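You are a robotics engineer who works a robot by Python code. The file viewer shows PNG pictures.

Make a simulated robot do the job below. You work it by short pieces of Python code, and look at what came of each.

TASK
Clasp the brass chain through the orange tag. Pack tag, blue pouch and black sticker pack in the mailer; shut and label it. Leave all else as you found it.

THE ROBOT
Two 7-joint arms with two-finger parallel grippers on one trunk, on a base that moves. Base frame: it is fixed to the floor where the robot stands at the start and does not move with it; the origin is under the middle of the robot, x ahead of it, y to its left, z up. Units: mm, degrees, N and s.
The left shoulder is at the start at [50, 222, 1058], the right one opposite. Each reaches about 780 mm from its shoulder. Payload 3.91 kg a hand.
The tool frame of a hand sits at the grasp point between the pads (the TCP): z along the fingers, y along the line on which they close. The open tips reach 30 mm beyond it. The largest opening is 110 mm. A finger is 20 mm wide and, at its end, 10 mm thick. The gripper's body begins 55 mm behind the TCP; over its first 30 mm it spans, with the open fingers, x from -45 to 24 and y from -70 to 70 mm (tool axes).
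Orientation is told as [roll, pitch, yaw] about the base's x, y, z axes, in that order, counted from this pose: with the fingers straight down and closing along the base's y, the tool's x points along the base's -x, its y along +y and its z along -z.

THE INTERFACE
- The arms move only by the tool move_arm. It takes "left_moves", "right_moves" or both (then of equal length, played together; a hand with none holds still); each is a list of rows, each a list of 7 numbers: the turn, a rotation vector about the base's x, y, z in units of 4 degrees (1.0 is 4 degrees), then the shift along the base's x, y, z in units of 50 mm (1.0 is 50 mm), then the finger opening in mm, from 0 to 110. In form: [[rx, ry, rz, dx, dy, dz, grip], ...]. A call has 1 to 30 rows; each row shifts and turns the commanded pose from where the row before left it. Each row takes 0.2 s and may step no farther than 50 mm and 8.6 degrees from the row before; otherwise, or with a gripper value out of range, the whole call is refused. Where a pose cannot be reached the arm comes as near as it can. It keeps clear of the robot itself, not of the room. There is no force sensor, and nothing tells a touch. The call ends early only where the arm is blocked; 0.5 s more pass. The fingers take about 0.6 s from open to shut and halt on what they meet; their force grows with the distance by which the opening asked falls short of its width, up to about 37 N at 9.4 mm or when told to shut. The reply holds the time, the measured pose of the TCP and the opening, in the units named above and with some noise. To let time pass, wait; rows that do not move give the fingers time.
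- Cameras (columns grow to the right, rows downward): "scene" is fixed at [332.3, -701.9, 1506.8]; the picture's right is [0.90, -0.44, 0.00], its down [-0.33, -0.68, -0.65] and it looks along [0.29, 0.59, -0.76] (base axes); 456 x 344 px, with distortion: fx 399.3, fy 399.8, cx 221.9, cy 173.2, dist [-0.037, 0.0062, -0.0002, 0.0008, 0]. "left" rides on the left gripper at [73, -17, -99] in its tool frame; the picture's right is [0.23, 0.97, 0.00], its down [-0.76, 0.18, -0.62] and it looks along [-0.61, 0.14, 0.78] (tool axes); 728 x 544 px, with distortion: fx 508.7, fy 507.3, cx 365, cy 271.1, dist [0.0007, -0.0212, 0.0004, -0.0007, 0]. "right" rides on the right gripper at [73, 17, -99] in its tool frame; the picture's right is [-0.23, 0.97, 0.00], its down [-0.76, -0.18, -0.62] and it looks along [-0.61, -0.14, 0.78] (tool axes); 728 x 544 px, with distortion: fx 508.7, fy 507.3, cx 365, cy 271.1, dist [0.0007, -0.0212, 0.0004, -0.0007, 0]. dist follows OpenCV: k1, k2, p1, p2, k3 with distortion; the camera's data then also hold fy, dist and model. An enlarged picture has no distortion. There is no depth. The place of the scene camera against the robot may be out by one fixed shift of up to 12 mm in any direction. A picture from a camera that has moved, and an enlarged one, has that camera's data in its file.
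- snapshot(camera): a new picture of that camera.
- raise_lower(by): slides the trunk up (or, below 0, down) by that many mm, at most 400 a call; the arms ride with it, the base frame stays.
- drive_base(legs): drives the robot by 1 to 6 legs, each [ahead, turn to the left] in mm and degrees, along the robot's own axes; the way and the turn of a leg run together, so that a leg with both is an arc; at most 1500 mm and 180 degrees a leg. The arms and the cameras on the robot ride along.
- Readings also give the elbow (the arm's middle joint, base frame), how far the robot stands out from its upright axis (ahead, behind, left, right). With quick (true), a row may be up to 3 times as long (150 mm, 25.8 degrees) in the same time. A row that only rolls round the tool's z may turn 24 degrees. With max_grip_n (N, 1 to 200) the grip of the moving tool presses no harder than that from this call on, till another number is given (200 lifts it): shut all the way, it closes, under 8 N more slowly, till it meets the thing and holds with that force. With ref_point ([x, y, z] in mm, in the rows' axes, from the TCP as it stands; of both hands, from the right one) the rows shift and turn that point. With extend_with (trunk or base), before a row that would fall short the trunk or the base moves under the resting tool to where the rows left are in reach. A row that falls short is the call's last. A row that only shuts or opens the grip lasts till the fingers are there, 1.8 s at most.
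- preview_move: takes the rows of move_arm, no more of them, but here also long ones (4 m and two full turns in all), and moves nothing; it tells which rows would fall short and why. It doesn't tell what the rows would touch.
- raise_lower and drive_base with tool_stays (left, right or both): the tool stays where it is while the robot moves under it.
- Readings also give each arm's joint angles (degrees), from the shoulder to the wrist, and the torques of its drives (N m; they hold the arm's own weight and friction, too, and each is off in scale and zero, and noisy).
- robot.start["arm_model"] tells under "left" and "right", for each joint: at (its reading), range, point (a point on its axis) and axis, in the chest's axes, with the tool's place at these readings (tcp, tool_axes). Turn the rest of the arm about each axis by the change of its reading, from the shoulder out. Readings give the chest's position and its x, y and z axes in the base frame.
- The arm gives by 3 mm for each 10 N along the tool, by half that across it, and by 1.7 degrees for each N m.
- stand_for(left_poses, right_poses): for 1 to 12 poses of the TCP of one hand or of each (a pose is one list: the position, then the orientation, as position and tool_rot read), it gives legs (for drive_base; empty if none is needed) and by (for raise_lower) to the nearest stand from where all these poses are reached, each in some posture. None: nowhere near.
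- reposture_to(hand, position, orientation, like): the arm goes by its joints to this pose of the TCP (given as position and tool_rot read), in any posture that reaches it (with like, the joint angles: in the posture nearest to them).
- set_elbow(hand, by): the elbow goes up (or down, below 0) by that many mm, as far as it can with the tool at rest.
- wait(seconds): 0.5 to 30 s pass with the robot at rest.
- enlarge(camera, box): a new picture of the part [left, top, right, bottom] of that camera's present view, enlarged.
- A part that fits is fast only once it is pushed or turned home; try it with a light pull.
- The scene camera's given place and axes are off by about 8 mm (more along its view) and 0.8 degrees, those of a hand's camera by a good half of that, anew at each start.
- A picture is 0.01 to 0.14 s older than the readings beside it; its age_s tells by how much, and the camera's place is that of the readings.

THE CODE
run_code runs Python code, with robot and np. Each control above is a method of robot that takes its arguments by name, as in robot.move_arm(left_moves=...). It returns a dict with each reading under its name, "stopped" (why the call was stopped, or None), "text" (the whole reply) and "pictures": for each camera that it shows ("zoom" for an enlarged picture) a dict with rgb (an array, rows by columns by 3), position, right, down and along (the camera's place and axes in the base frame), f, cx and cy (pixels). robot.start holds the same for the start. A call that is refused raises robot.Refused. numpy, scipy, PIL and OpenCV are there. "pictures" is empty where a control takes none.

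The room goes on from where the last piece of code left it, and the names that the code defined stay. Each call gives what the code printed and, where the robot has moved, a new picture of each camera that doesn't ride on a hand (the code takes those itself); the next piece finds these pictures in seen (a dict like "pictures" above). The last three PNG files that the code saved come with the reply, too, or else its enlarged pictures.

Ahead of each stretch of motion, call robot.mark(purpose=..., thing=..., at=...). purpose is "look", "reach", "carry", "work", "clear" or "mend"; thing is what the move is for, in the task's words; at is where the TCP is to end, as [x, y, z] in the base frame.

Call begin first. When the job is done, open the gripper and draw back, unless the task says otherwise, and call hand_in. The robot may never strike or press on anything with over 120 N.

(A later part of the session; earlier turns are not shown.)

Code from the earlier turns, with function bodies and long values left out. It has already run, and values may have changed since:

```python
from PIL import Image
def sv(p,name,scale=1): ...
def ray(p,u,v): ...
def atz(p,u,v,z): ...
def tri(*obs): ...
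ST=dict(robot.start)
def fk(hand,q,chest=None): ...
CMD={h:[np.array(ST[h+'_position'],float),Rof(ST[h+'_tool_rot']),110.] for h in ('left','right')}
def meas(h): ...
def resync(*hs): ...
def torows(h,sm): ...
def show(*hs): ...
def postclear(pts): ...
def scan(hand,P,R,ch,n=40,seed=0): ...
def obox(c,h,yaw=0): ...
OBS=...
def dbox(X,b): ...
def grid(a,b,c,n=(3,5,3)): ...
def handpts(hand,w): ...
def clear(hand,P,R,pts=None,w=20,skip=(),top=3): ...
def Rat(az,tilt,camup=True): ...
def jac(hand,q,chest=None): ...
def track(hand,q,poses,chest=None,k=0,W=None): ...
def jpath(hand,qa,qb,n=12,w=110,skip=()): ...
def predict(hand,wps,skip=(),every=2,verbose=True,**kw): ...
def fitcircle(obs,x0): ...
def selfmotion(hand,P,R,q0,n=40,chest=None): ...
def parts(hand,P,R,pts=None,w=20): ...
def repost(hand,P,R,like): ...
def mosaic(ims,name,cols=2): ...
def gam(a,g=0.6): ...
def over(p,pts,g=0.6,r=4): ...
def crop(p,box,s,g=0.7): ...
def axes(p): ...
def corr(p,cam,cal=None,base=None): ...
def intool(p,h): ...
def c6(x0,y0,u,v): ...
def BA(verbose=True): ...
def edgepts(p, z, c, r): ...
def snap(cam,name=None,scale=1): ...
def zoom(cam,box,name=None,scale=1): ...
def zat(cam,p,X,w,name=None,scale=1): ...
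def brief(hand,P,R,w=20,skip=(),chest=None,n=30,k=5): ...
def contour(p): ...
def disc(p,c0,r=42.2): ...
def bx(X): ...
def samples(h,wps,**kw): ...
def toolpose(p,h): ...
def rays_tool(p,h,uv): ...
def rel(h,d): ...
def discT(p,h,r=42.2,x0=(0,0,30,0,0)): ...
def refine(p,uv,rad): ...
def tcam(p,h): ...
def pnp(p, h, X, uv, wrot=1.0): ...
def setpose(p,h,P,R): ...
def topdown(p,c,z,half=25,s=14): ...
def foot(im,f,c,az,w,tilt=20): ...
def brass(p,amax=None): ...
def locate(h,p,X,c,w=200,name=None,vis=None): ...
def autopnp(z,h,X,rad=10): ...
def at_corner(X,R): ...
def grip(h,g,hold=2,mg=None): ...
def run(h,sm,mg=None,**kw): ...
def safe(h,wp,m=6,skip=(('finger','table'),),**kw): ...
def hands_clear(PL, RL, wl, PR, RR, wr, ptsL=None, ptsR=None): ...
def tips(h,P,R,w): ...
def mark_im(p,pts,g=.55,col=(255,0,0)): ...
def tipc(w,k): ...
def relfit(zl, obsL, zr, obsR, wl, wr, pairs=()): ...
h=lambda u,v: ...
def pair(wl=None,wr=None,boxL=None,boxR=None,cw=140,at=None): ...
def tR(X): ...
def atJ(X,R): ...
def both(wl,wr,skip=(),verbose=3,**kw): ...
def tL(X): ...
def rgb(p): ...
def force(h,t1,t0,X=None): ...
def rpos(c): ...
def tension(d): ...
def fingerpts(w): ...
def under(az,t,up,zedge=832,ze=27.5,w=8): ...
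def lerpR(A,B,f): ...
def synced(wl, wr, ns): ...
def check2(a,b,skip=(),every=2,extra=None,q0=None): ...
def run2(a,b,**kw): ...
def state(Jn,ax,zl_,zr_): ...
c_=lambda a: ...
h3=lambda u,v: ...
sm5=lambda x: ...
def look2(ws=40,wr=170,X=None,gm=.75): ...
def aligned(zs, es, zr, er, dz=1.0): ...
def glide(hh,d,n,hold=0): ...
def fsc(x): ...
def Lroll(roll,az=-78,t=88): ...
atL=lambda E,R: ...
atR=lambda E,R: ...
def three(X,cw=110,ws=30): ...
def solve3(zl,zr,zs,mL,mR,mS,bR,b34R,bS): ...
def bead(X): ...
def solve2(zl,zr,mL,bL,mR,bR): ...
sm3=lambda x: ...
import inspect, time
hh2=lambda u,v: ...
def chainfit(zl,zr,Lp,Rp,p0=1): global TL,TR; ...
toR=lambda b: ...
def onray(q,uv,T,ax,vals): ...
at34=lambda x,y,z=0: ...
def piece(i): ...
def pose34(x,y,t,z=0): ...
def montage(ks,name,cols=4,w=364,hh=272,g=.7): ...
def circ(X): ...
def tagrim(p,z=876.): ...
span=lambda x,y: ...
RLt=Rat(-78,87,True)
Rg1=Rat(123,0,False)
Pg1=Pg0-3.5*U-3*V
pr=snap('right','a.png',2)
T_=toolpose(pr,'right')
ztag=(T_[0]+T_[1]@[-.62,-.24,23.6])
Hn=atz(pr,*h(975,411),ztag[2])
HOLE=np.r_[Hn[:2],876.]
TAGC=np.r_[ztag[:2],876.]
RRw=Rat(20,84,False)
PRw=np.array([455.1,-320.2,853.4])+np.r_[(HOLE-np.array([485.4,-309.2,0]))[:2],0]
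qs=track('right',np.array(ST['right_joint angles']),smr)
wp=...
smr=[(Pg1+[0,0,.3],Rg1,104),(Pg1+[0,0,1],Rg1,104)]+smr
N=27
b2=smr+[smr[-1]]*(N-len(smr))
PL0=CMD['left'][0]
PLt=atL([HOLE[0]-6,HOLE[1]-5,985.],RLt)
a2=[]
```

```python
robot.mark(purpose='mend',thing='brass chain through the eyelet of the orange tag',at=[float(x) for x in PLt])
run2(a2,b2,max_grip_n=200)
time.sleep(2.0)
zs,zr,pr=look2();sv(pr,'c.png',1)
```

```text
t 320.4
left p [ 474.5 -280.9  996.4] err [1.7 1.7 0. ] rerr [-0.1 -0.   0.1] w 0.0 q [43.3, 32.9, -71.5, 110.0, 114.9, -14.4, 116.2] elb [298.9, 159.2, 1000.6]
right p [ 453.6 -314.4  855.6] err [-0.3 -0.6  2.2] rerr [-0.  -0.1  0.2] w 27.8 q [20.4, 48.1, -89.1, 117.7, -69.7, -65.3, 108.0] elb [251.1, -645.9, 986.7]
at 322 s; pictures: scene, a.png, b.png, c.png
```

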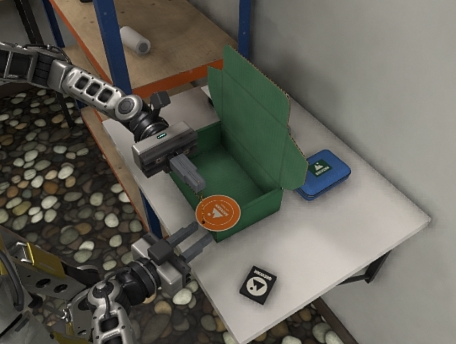

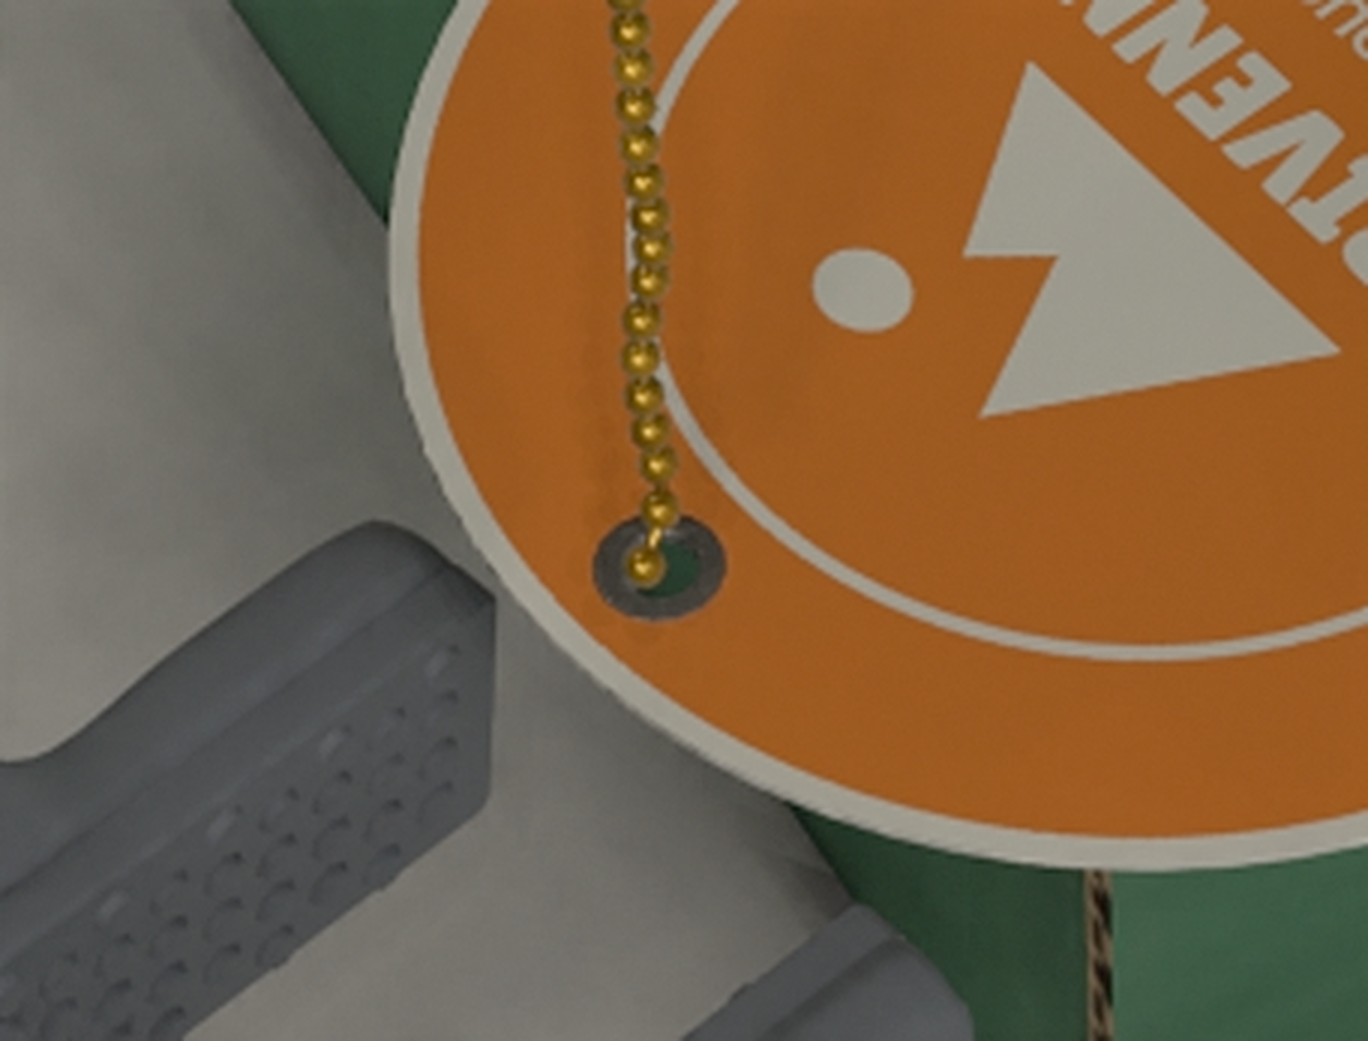

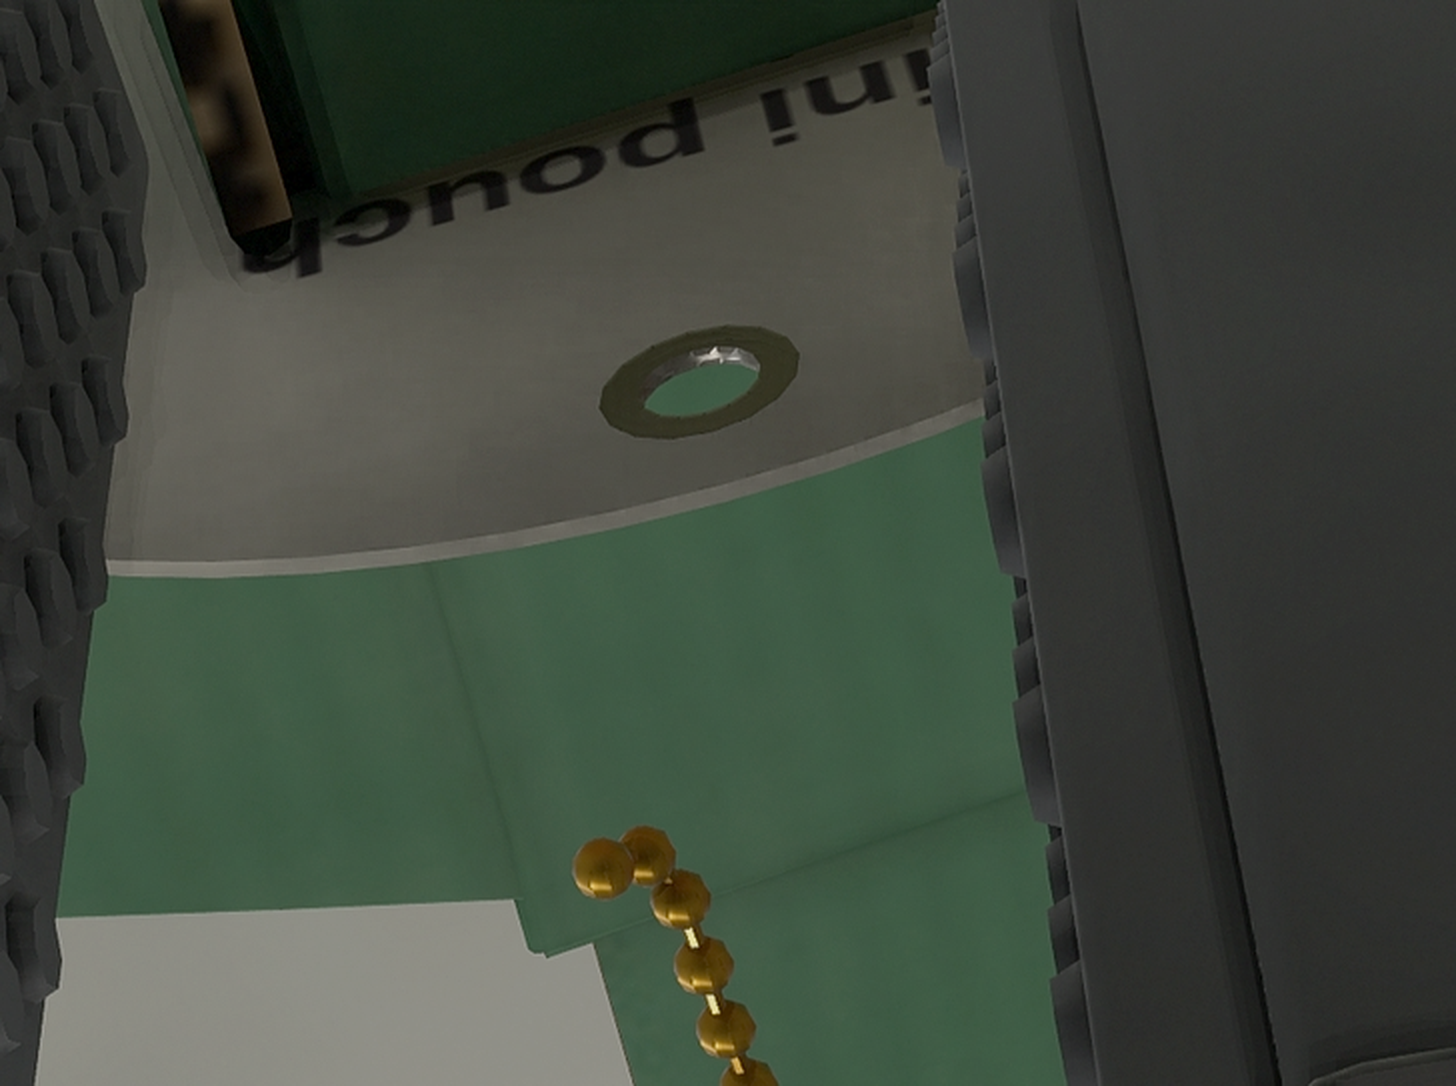

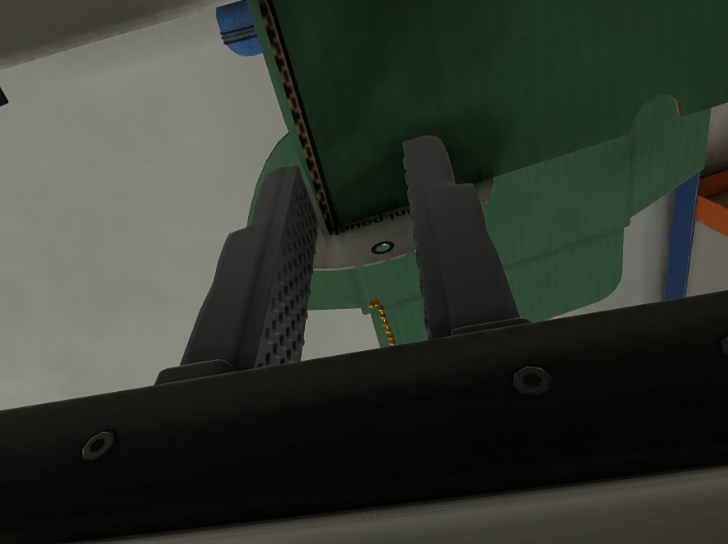

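```python
zs2,EY=aligned(zs,h3(660,567),zr,h(700,382));print(EY)
Bs=[((645,567),(603,868)),((660,511),(646,854)),((658,465),(681,899)),((650,431),(703,965)),((644,397),(725,1028))]
X=[tri((zs2,*h3(*a)),(zr,*h(*b))) for a,b in Bs]
for x,e in X: print(x-EY,e)
X=np.array([x for x,e in X]);print(np.diff(X,axis=0),np.linalg.norm(np.diff(X,axis=0),axis=1))
```

```text
[ 483.9 -302.3  875.7]
[-4.3 -9.1 14.6] [0.1 0.1]
[-2.4 -7.  16.1] [0.1 0.1]
[-2.  -6.1 19. ] [0.1 0.1]
[-2.3 -5.9 22.2] [0.1 0.1]
[-2.4 -5.8 25.3] [0.1 0.1]
[[ 1.9  2.1  1.5]
 [ 0.4  0.9  2.9]
 [-0.3  0.1  3.2]
 [-0.2  0.1  3.1]] [3.2 3.1 3.2 3.1]
at 322 s; pictures: none, as the robot has not moved
```

```python
d=np.array([4.0,8.8,-12.0])
robot.mark(purpose='mend',thing='brass chain through the eyelet of the orange tag',at=[float(x) for x in CMD['left'][0]+d])
glide('left',d,7)
time.sleep(1.2)
zs,zr,pr=look2(ws=36,wr=140,X=HOLE+[0,0,3])
```

```text
t 323.2
left p [ 477.7 -271.9  984.9] err [0.9 1.9 0.5] rerr [-0.1 -0.  -0.1] w 0.0 q [39.1, 32.7, -67.5, 108.1, 117.1, -18.2, 111.1] elb [285.2, 157.6, 986.7]
at 324 s; pictures: scene, a.png, b.png
```

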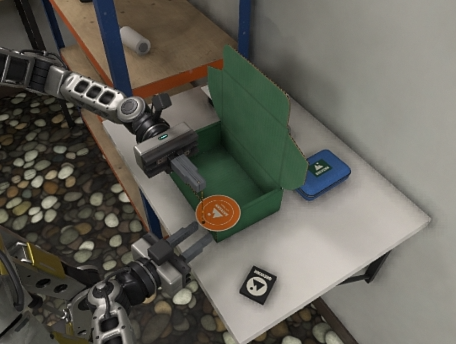

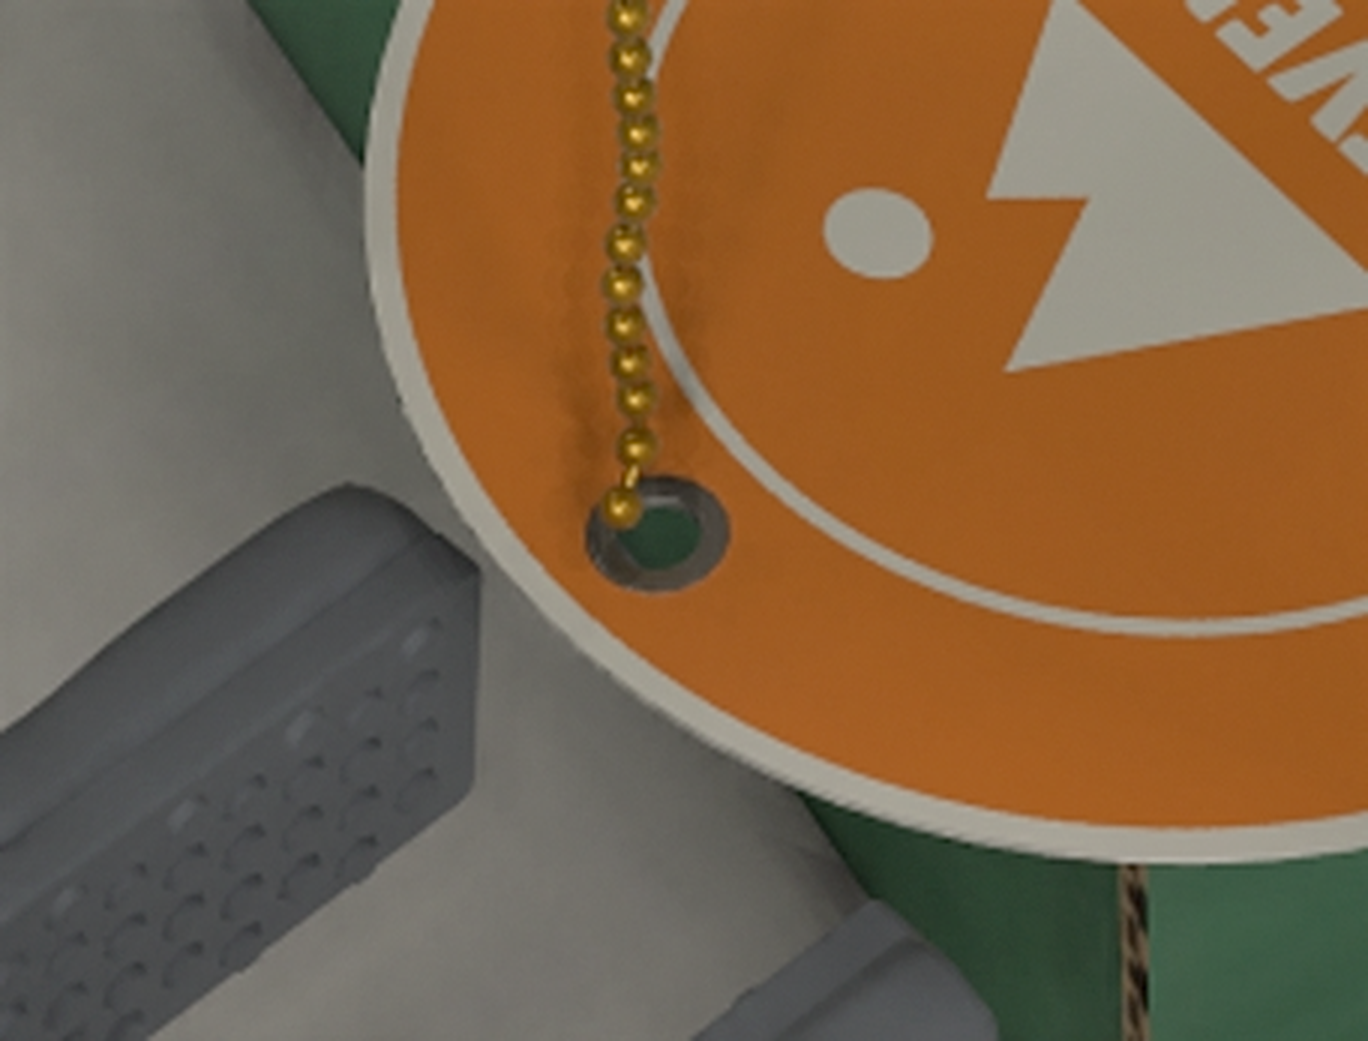

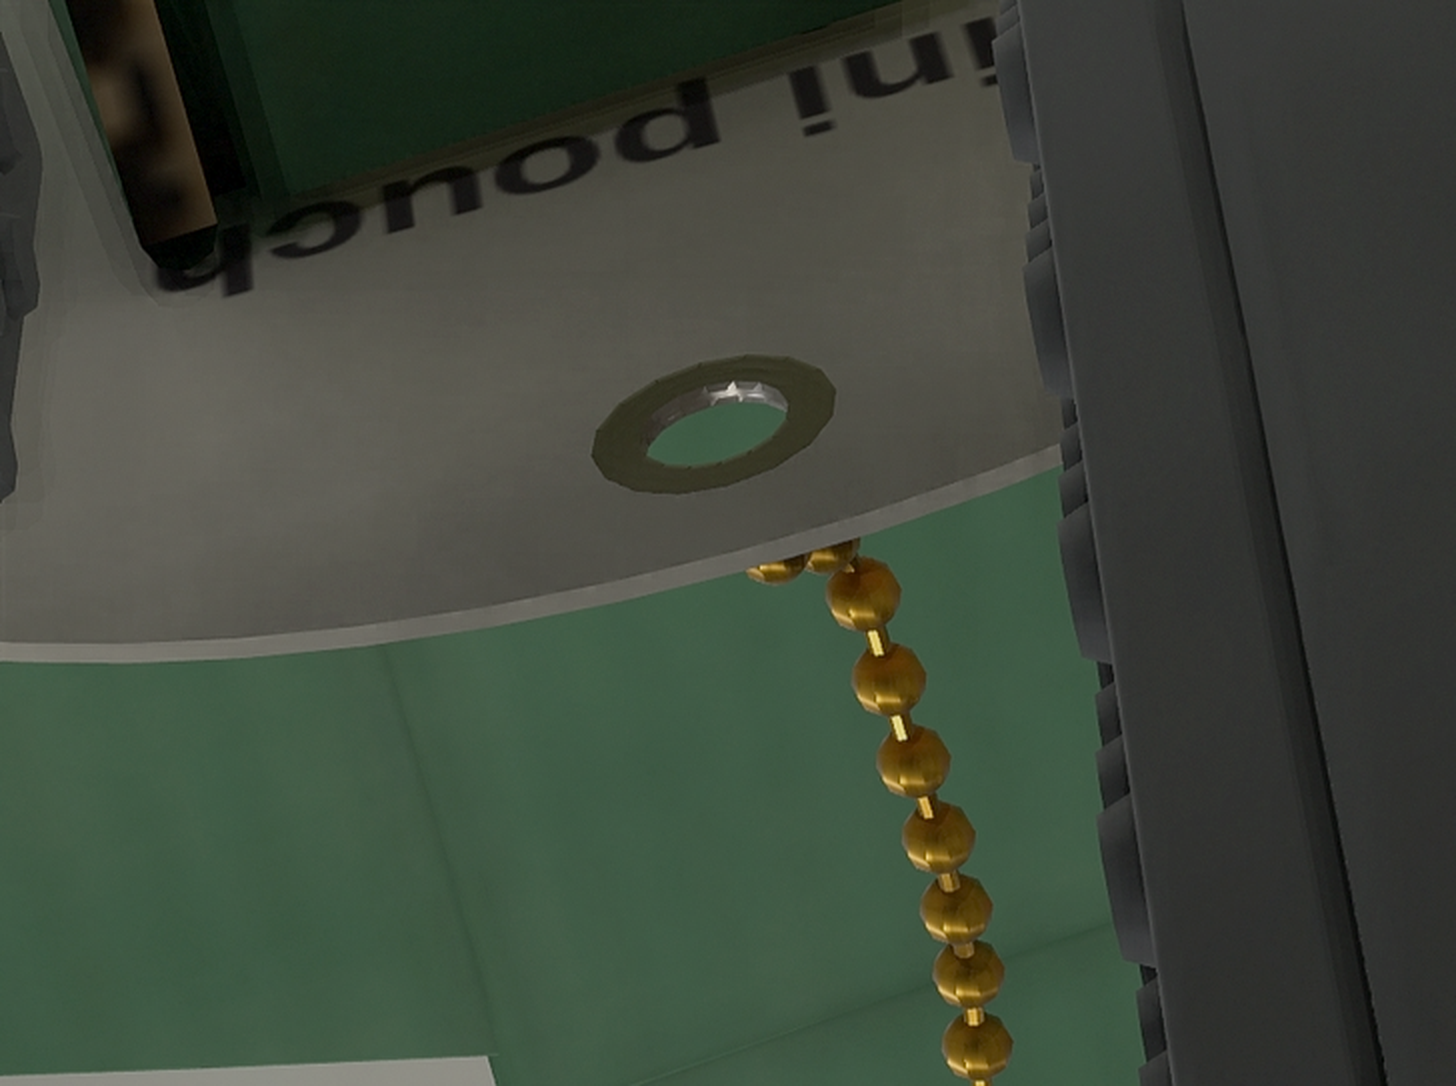

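```python
zs2,EY=aligned(zs,h3(658,534),zr,h(714,425));print(EY)
Bs=[((620,508),(776,550)),((636,446),(826,538)),((635,398),(863,594)),((629,363),(888,679)),((625,326),(912,761))]
X=[tri((zs2,*h3(*a)),(zr,*h(*b))) for a,b in Bs]
for x,e in X: print(x-EY,e)
ims=[]
for i in range(6):
    z_=zat('right',pr,HOLE+[0,0,6],110);ims.append(np.uint8(255*(z_['rgb']/255.)**.7));time.sleep(.17)
M=Image.new('RGB',(1500,748))
for i,a in enumerate(ims): M.paste(Image.fromarray(a).resize((500,374)),((i%3)*500,(i//3)*374))
M.save('a.png')
```

```text
[ 483.8 -302.3  875.7]
[-1.8  0.5  2.8] [0. 0.]
[0.2 2.7 4.3] [0.1 0.1]
[0.7 3.6 7. ] [0.1 0.1]
[ 0.5  3.6 10.2] [0.1 0.1]
[ 0.4  3.8 13.4] [0.1 0.1]
at 324 s; pictures: a.png
```

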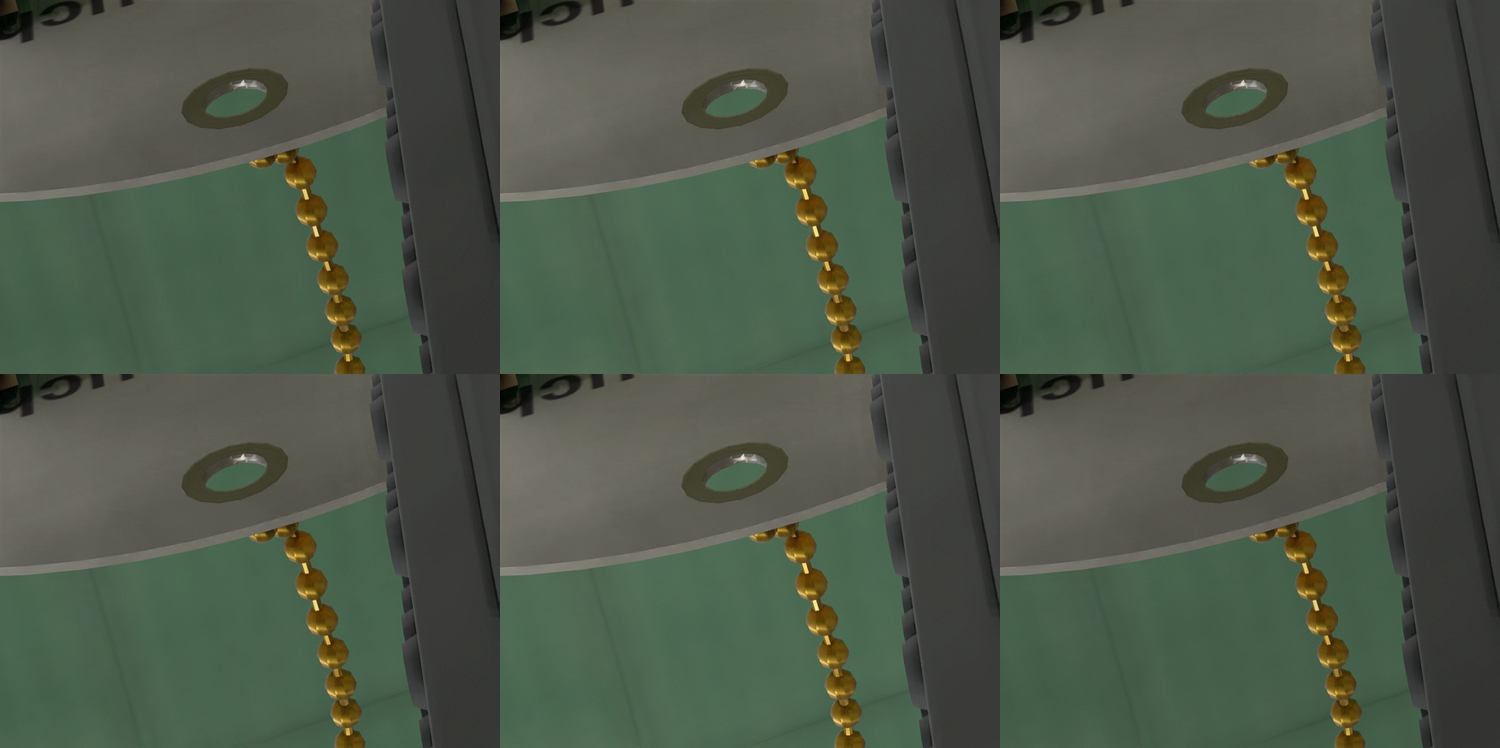

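```python
P0_=CMD['left'][0].copy()
ds=[(.7,-.25,-.2),(1.5,-.5,-.6),(1.8,-.6,-1.2),(1.7,-.7,-2.1),(1.4,-1.0,-3.0),(.8,-1.6,-3.8),(.3,-2.1,-4.4)]
run('left',[(P0_+np.array(x),RLt,0) for x in ds])
time.sleep(.5)
zs,zr,pr=look2(ws=30,wr=120,X=HOLE+[0,0,2])
```

```text
t 325.3
left p [ 477.1 -275.3  979.4] err [-0.   0.6 -0.6] rerr [-0.1  0.   0.1] w 0.0 q [38.4, 32.0, -67.3, 107.4, 117.1, -18.4, 110.3] elb [280.0, 155.8, 985.1]
at 326 s; pictures: scene, a.png, b.png
```

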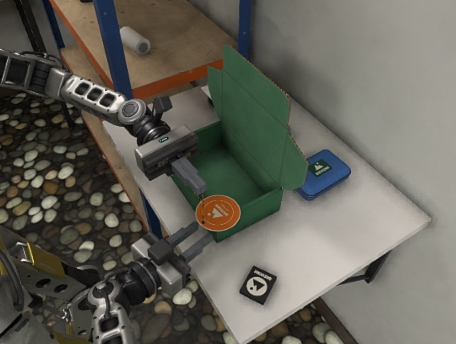

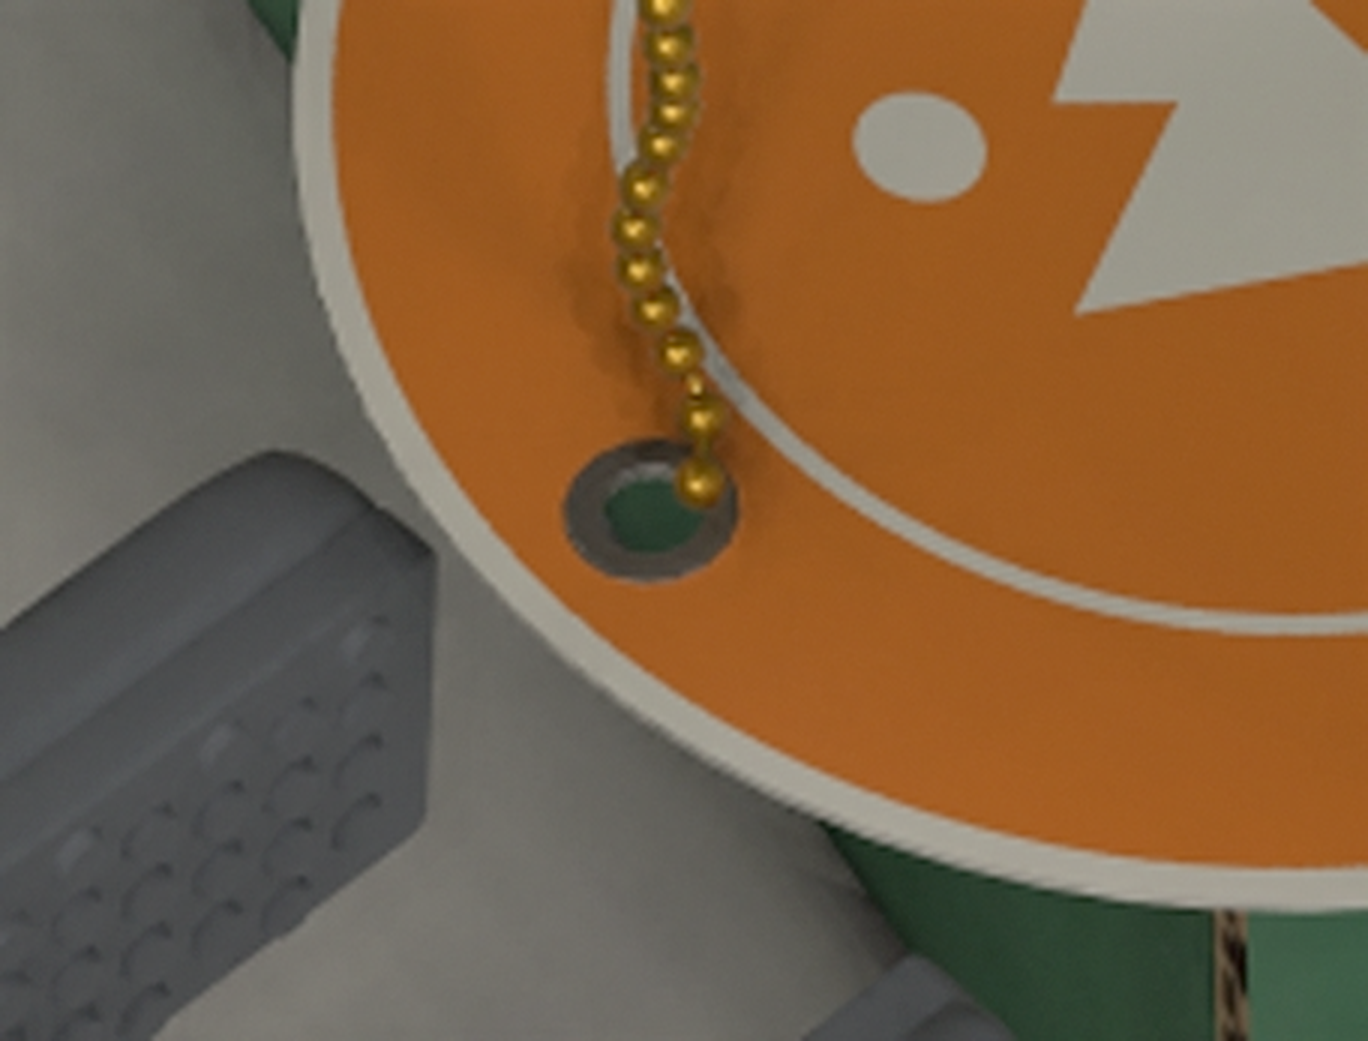

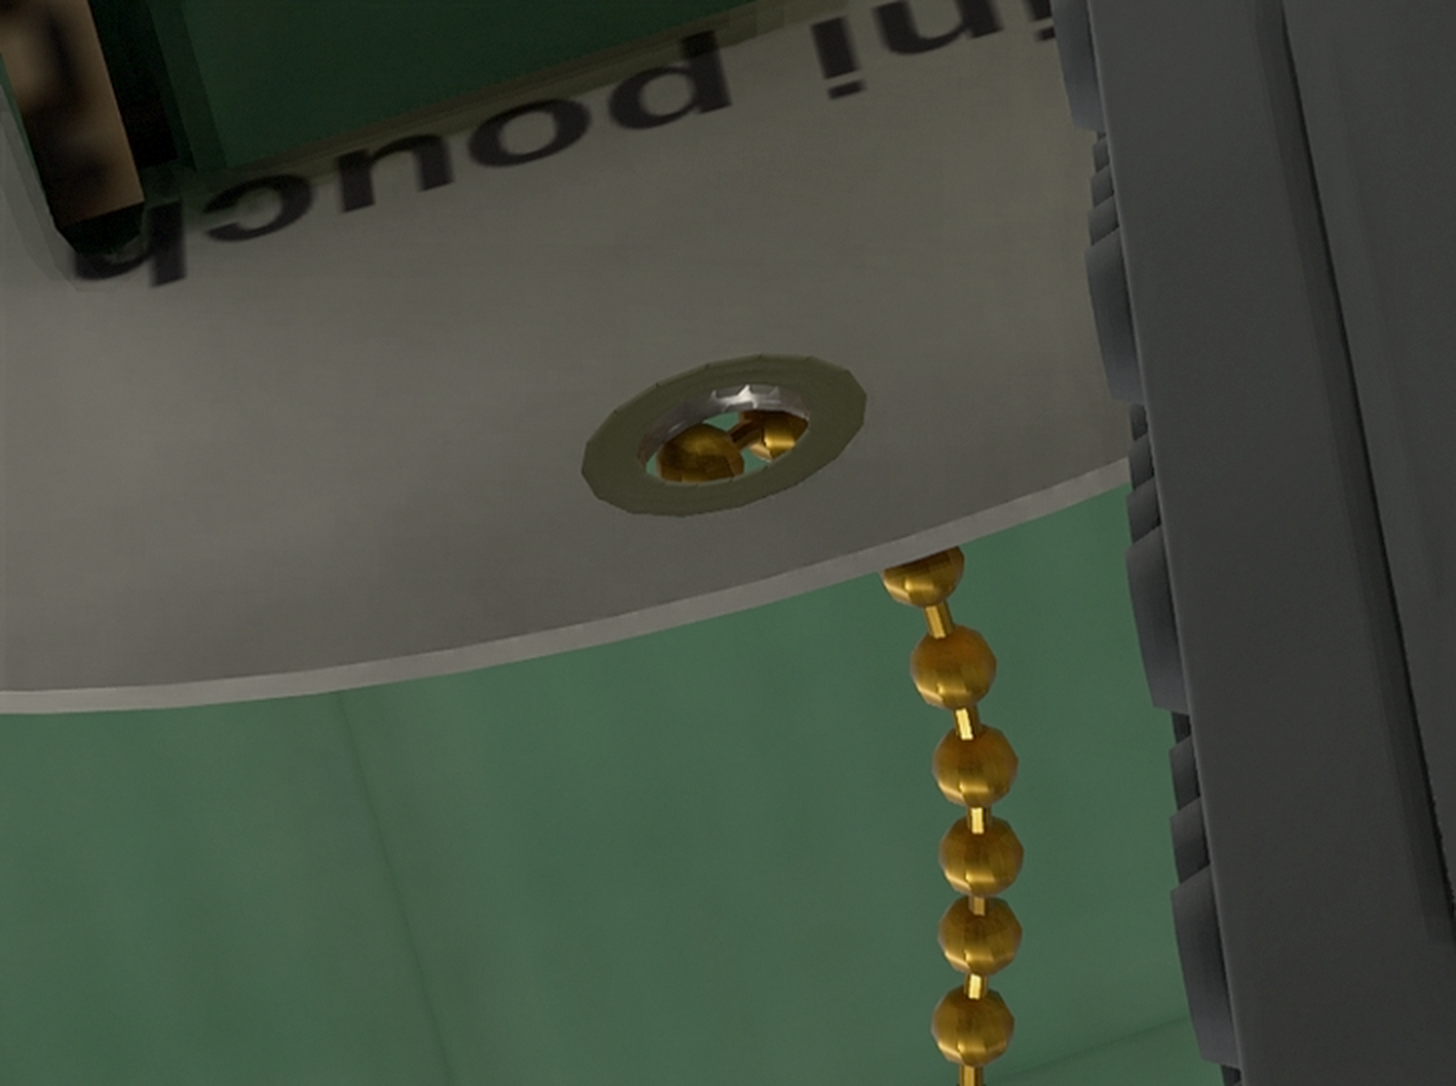

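```python
zs2,EY=aligned(zs,h3(651,510),zr,h(724,435));print(EY)
Bs=[((700,483),(700,466)),((702,416),(778,424)),((654,308),(921,566)),((638,270),(953,667)),((634,229),(975,767)),((644,188),(981,857))]
X=[tri((zs2,*h3(*a)),(zr,*h(*b))) for a,b in Bs]
for x,e in X: print(x-EY,e)
X=np.array([x for x,e in X]);print(np.linalg.norm(np.diff(X,axis=0),axis=1))
print('tip',X[0]+(X[0]-X[1])-EY)
```

```text
[ 483.9 -302.3  875.8]
[ 2.2 -0.3  0.9] [0. 0.]
[3.6 2.4 1.4] [0.1 0.1]
[2.7 5.1 6.6] [0. 0.]
[2.1 5.2 9.6] [0.1 0.1]
[ 2.   5.1 12.8] [0. 0.]
[ 2.4  4.8 15.9] [0. 0.]
[3.1 5.9 3.1 3.2 3.2]
tip [ 0.8 -3.   0.4]
at 326 s; pictures: none, as the robot has not moved
```

```python
ds=[(.5,-1.6,-3.6),(1,-.7,-2.3),(1.7,.5,-1),(2.4,1.6,-.3),(2.8,2.2,0)]
run('left',[(P0_+np.array(x),RLt,0) for x in ds])
time.sleep(.8)
zs,zr,pr=look2(ws=30,wr=120,X=HOLE+[0,0,2])
```

```text
t 326.8
left p [ 479.3 -269.9  985.2] err [-0.3  1.7  0.8] rerr [-0.1 -0.   0.1] w 0.0 q [38.8, 32.7, -66.8, 107.8, 117.4, -18.9, 110.8] elb [284.4, 160.5, 987.2]
at 327 s; pictures: scene, a.png, b.png
```

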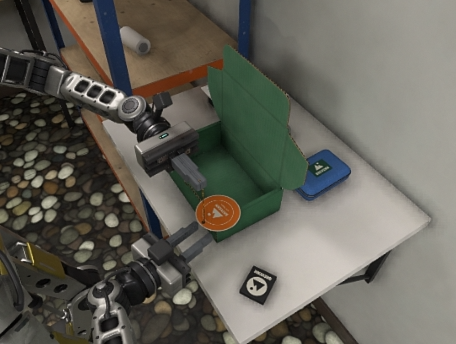

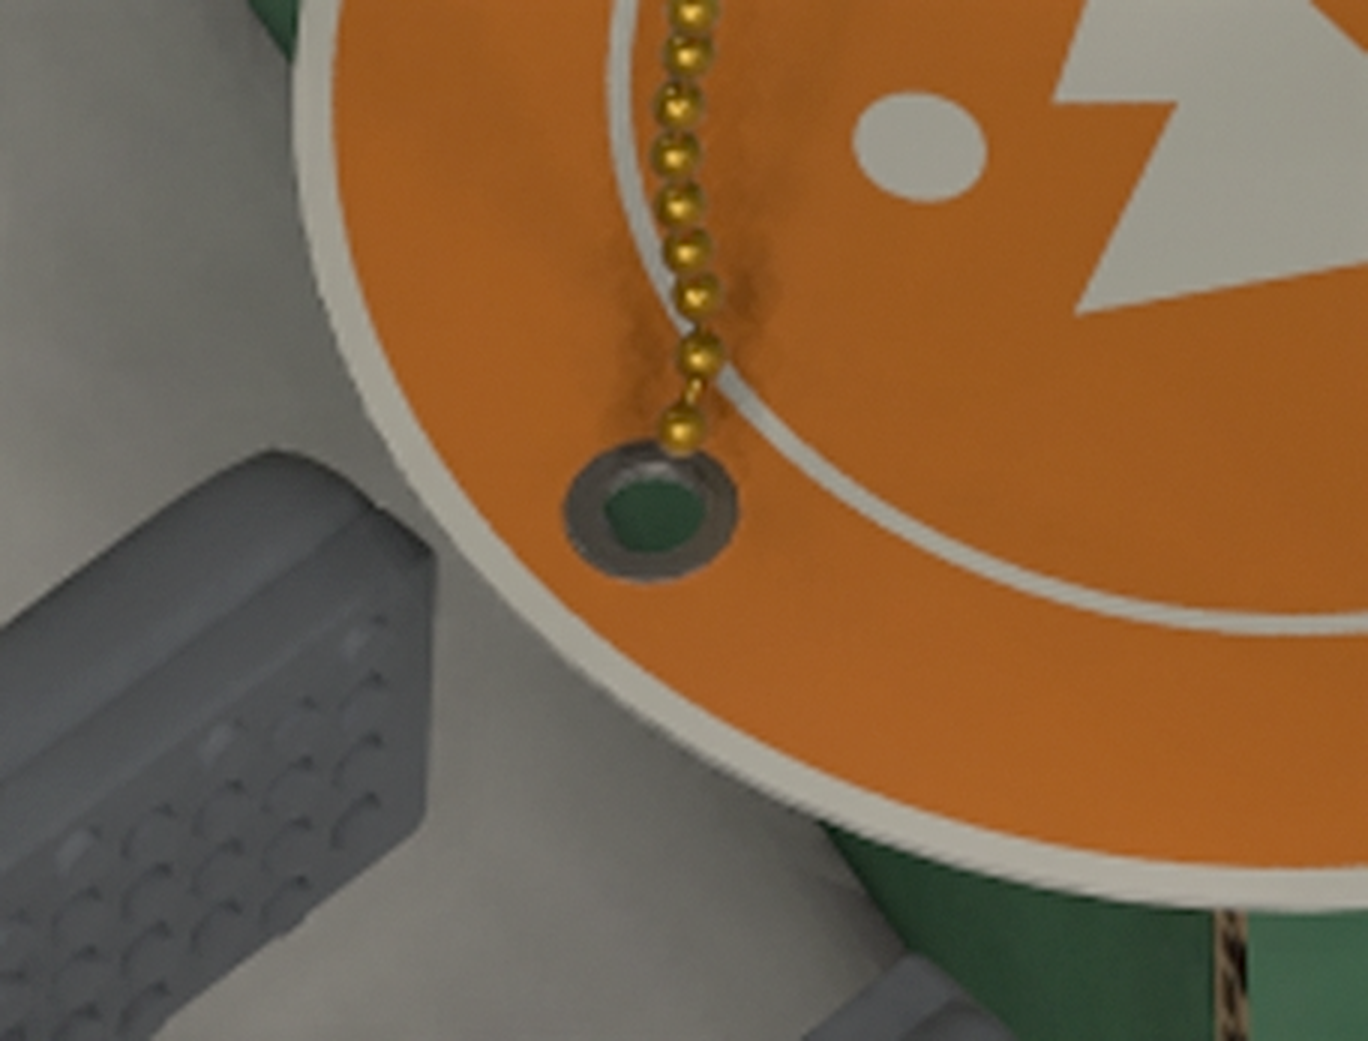

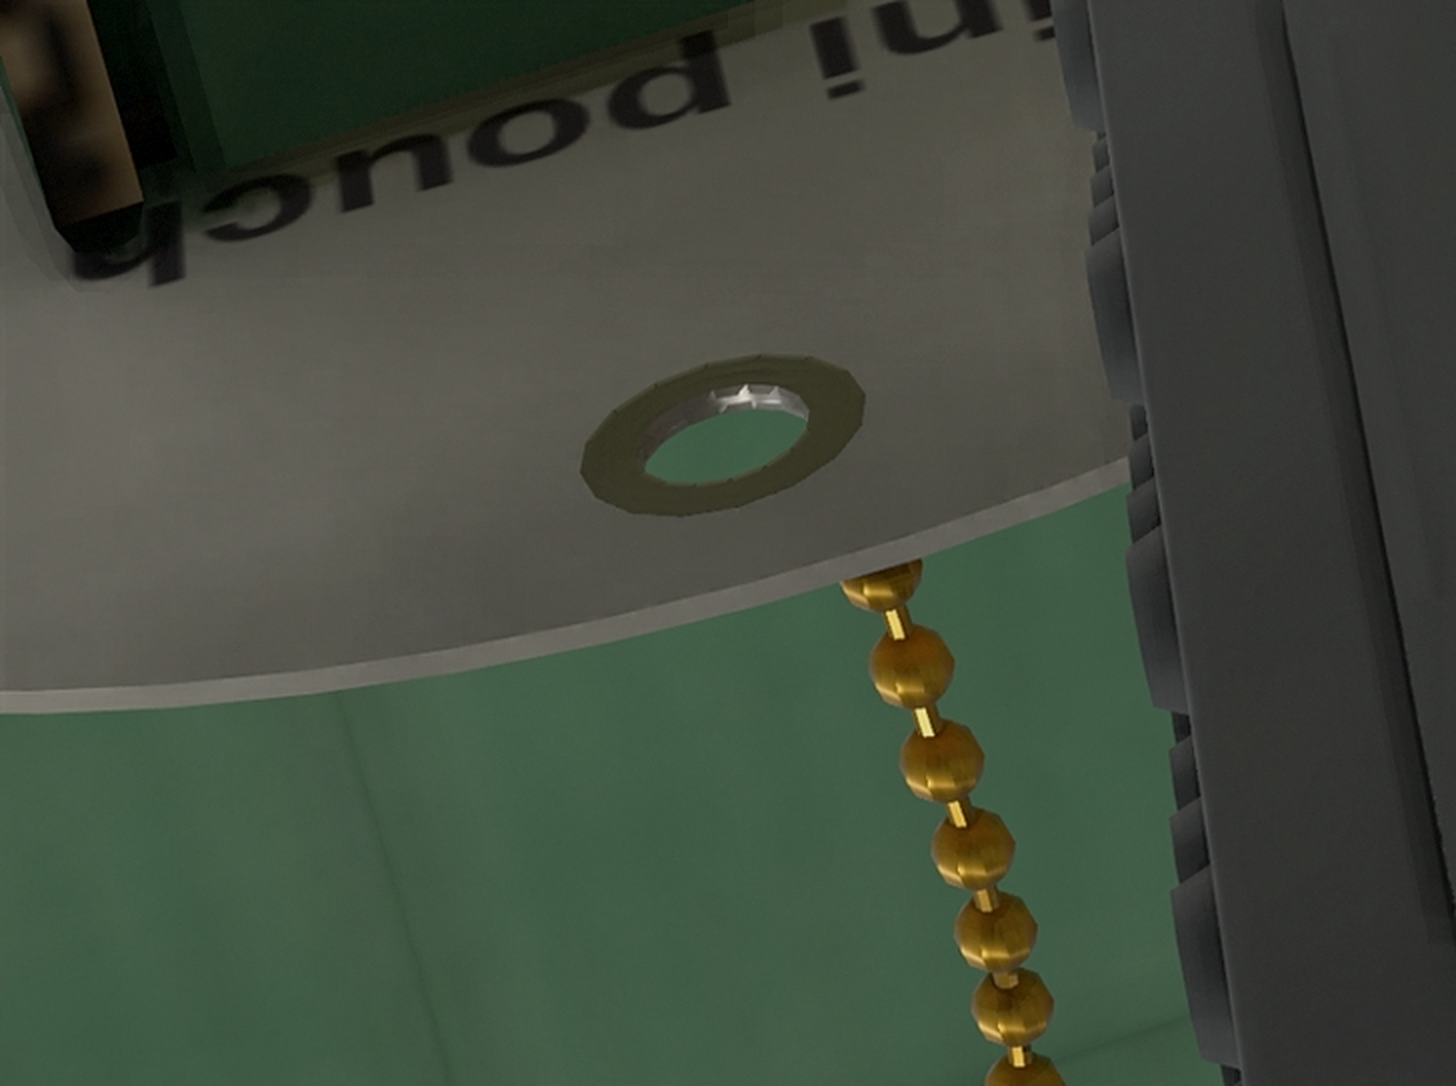

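```python
zs2,EY=aligned(zs,h3(651,510),zr,h(723,435));print(EY)
Bs=[((697,296),(880,570)),((687,251),(912,666)),((680,205),(942,763))]
X=[tri((zs2,*h3(*a)),(zr,*h(*b))) for a,b in Bs]
for x,e in X: print(x-EY,e)
def nextbead(q,uv,prev,guess):
    o,d=ray(q,*uv);t0=(prev-o)@d;p=o+d*t0;r2=3.15**2-np.sum((p-prev)**2);s=np.sqrt(max(r2,0))
    c=[p+d*s,p-d*s];return min(c,key=lambda x:np.linalg.norm(x-prev-guess)),s
B34,s1=nextbead(zs2,h3(700,354),X[0][0],np.array([-.5,-.9,-2.8]));B35,s2=nextbead(zs2,h3(682,428),B34,np.array([-2,-2.2,-1.5]))
print(B34-EY,s1,B35-EY,s2,'tip',2*B35-B34-EY)
```

```text
[ 483.9 -302.3  875.7]
[4.4 4.4 7.3] [0. 0.]
[ 4.2  4.6 10.4] [0.1 0.1]
[ 4.   4.8 13.7] [0. 0.]
[4.1 3.6 4.3] 2.0105866028315793 [2.3 1.6 2.5] 0.0 tip [ 0.5 -0.4  0.8]
at 327 s; pictures: none, as the robot has not moved
```

```python
P1_=CMD['left'][0].copy()
ds=[(-.1,.2,-.7),(-.2,.3,-1.4),(-.7,-.2,-2.2),(-1.3,-.9,-3.0),(-2.0,-1.6,-3.8),(-2.8,-2.4,-4.6),(-3.5,-3.1,-5.4),(-4,-3.7,-6.3)]
run('left',[(P1_+np.array(x),RLt,0) for x in ds])
time.sleep(.5)
zs,zr,pr=look2(ws=30,wr=120,X=HOLE+[0,0,0])
```

```text
t 329.2
left p [ 477.5 -274.2  979.2] err [1.9 1.1 1.1] rerr [-0.1 -0.   0.1] w 0.0 q [37.7, 32.1, -66.8, 107.3, 117.2, -18.8, 109.7] elb [283.4, 155.9, 984.3]
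at 329 s; pictures: scene, a.png, b.png
```

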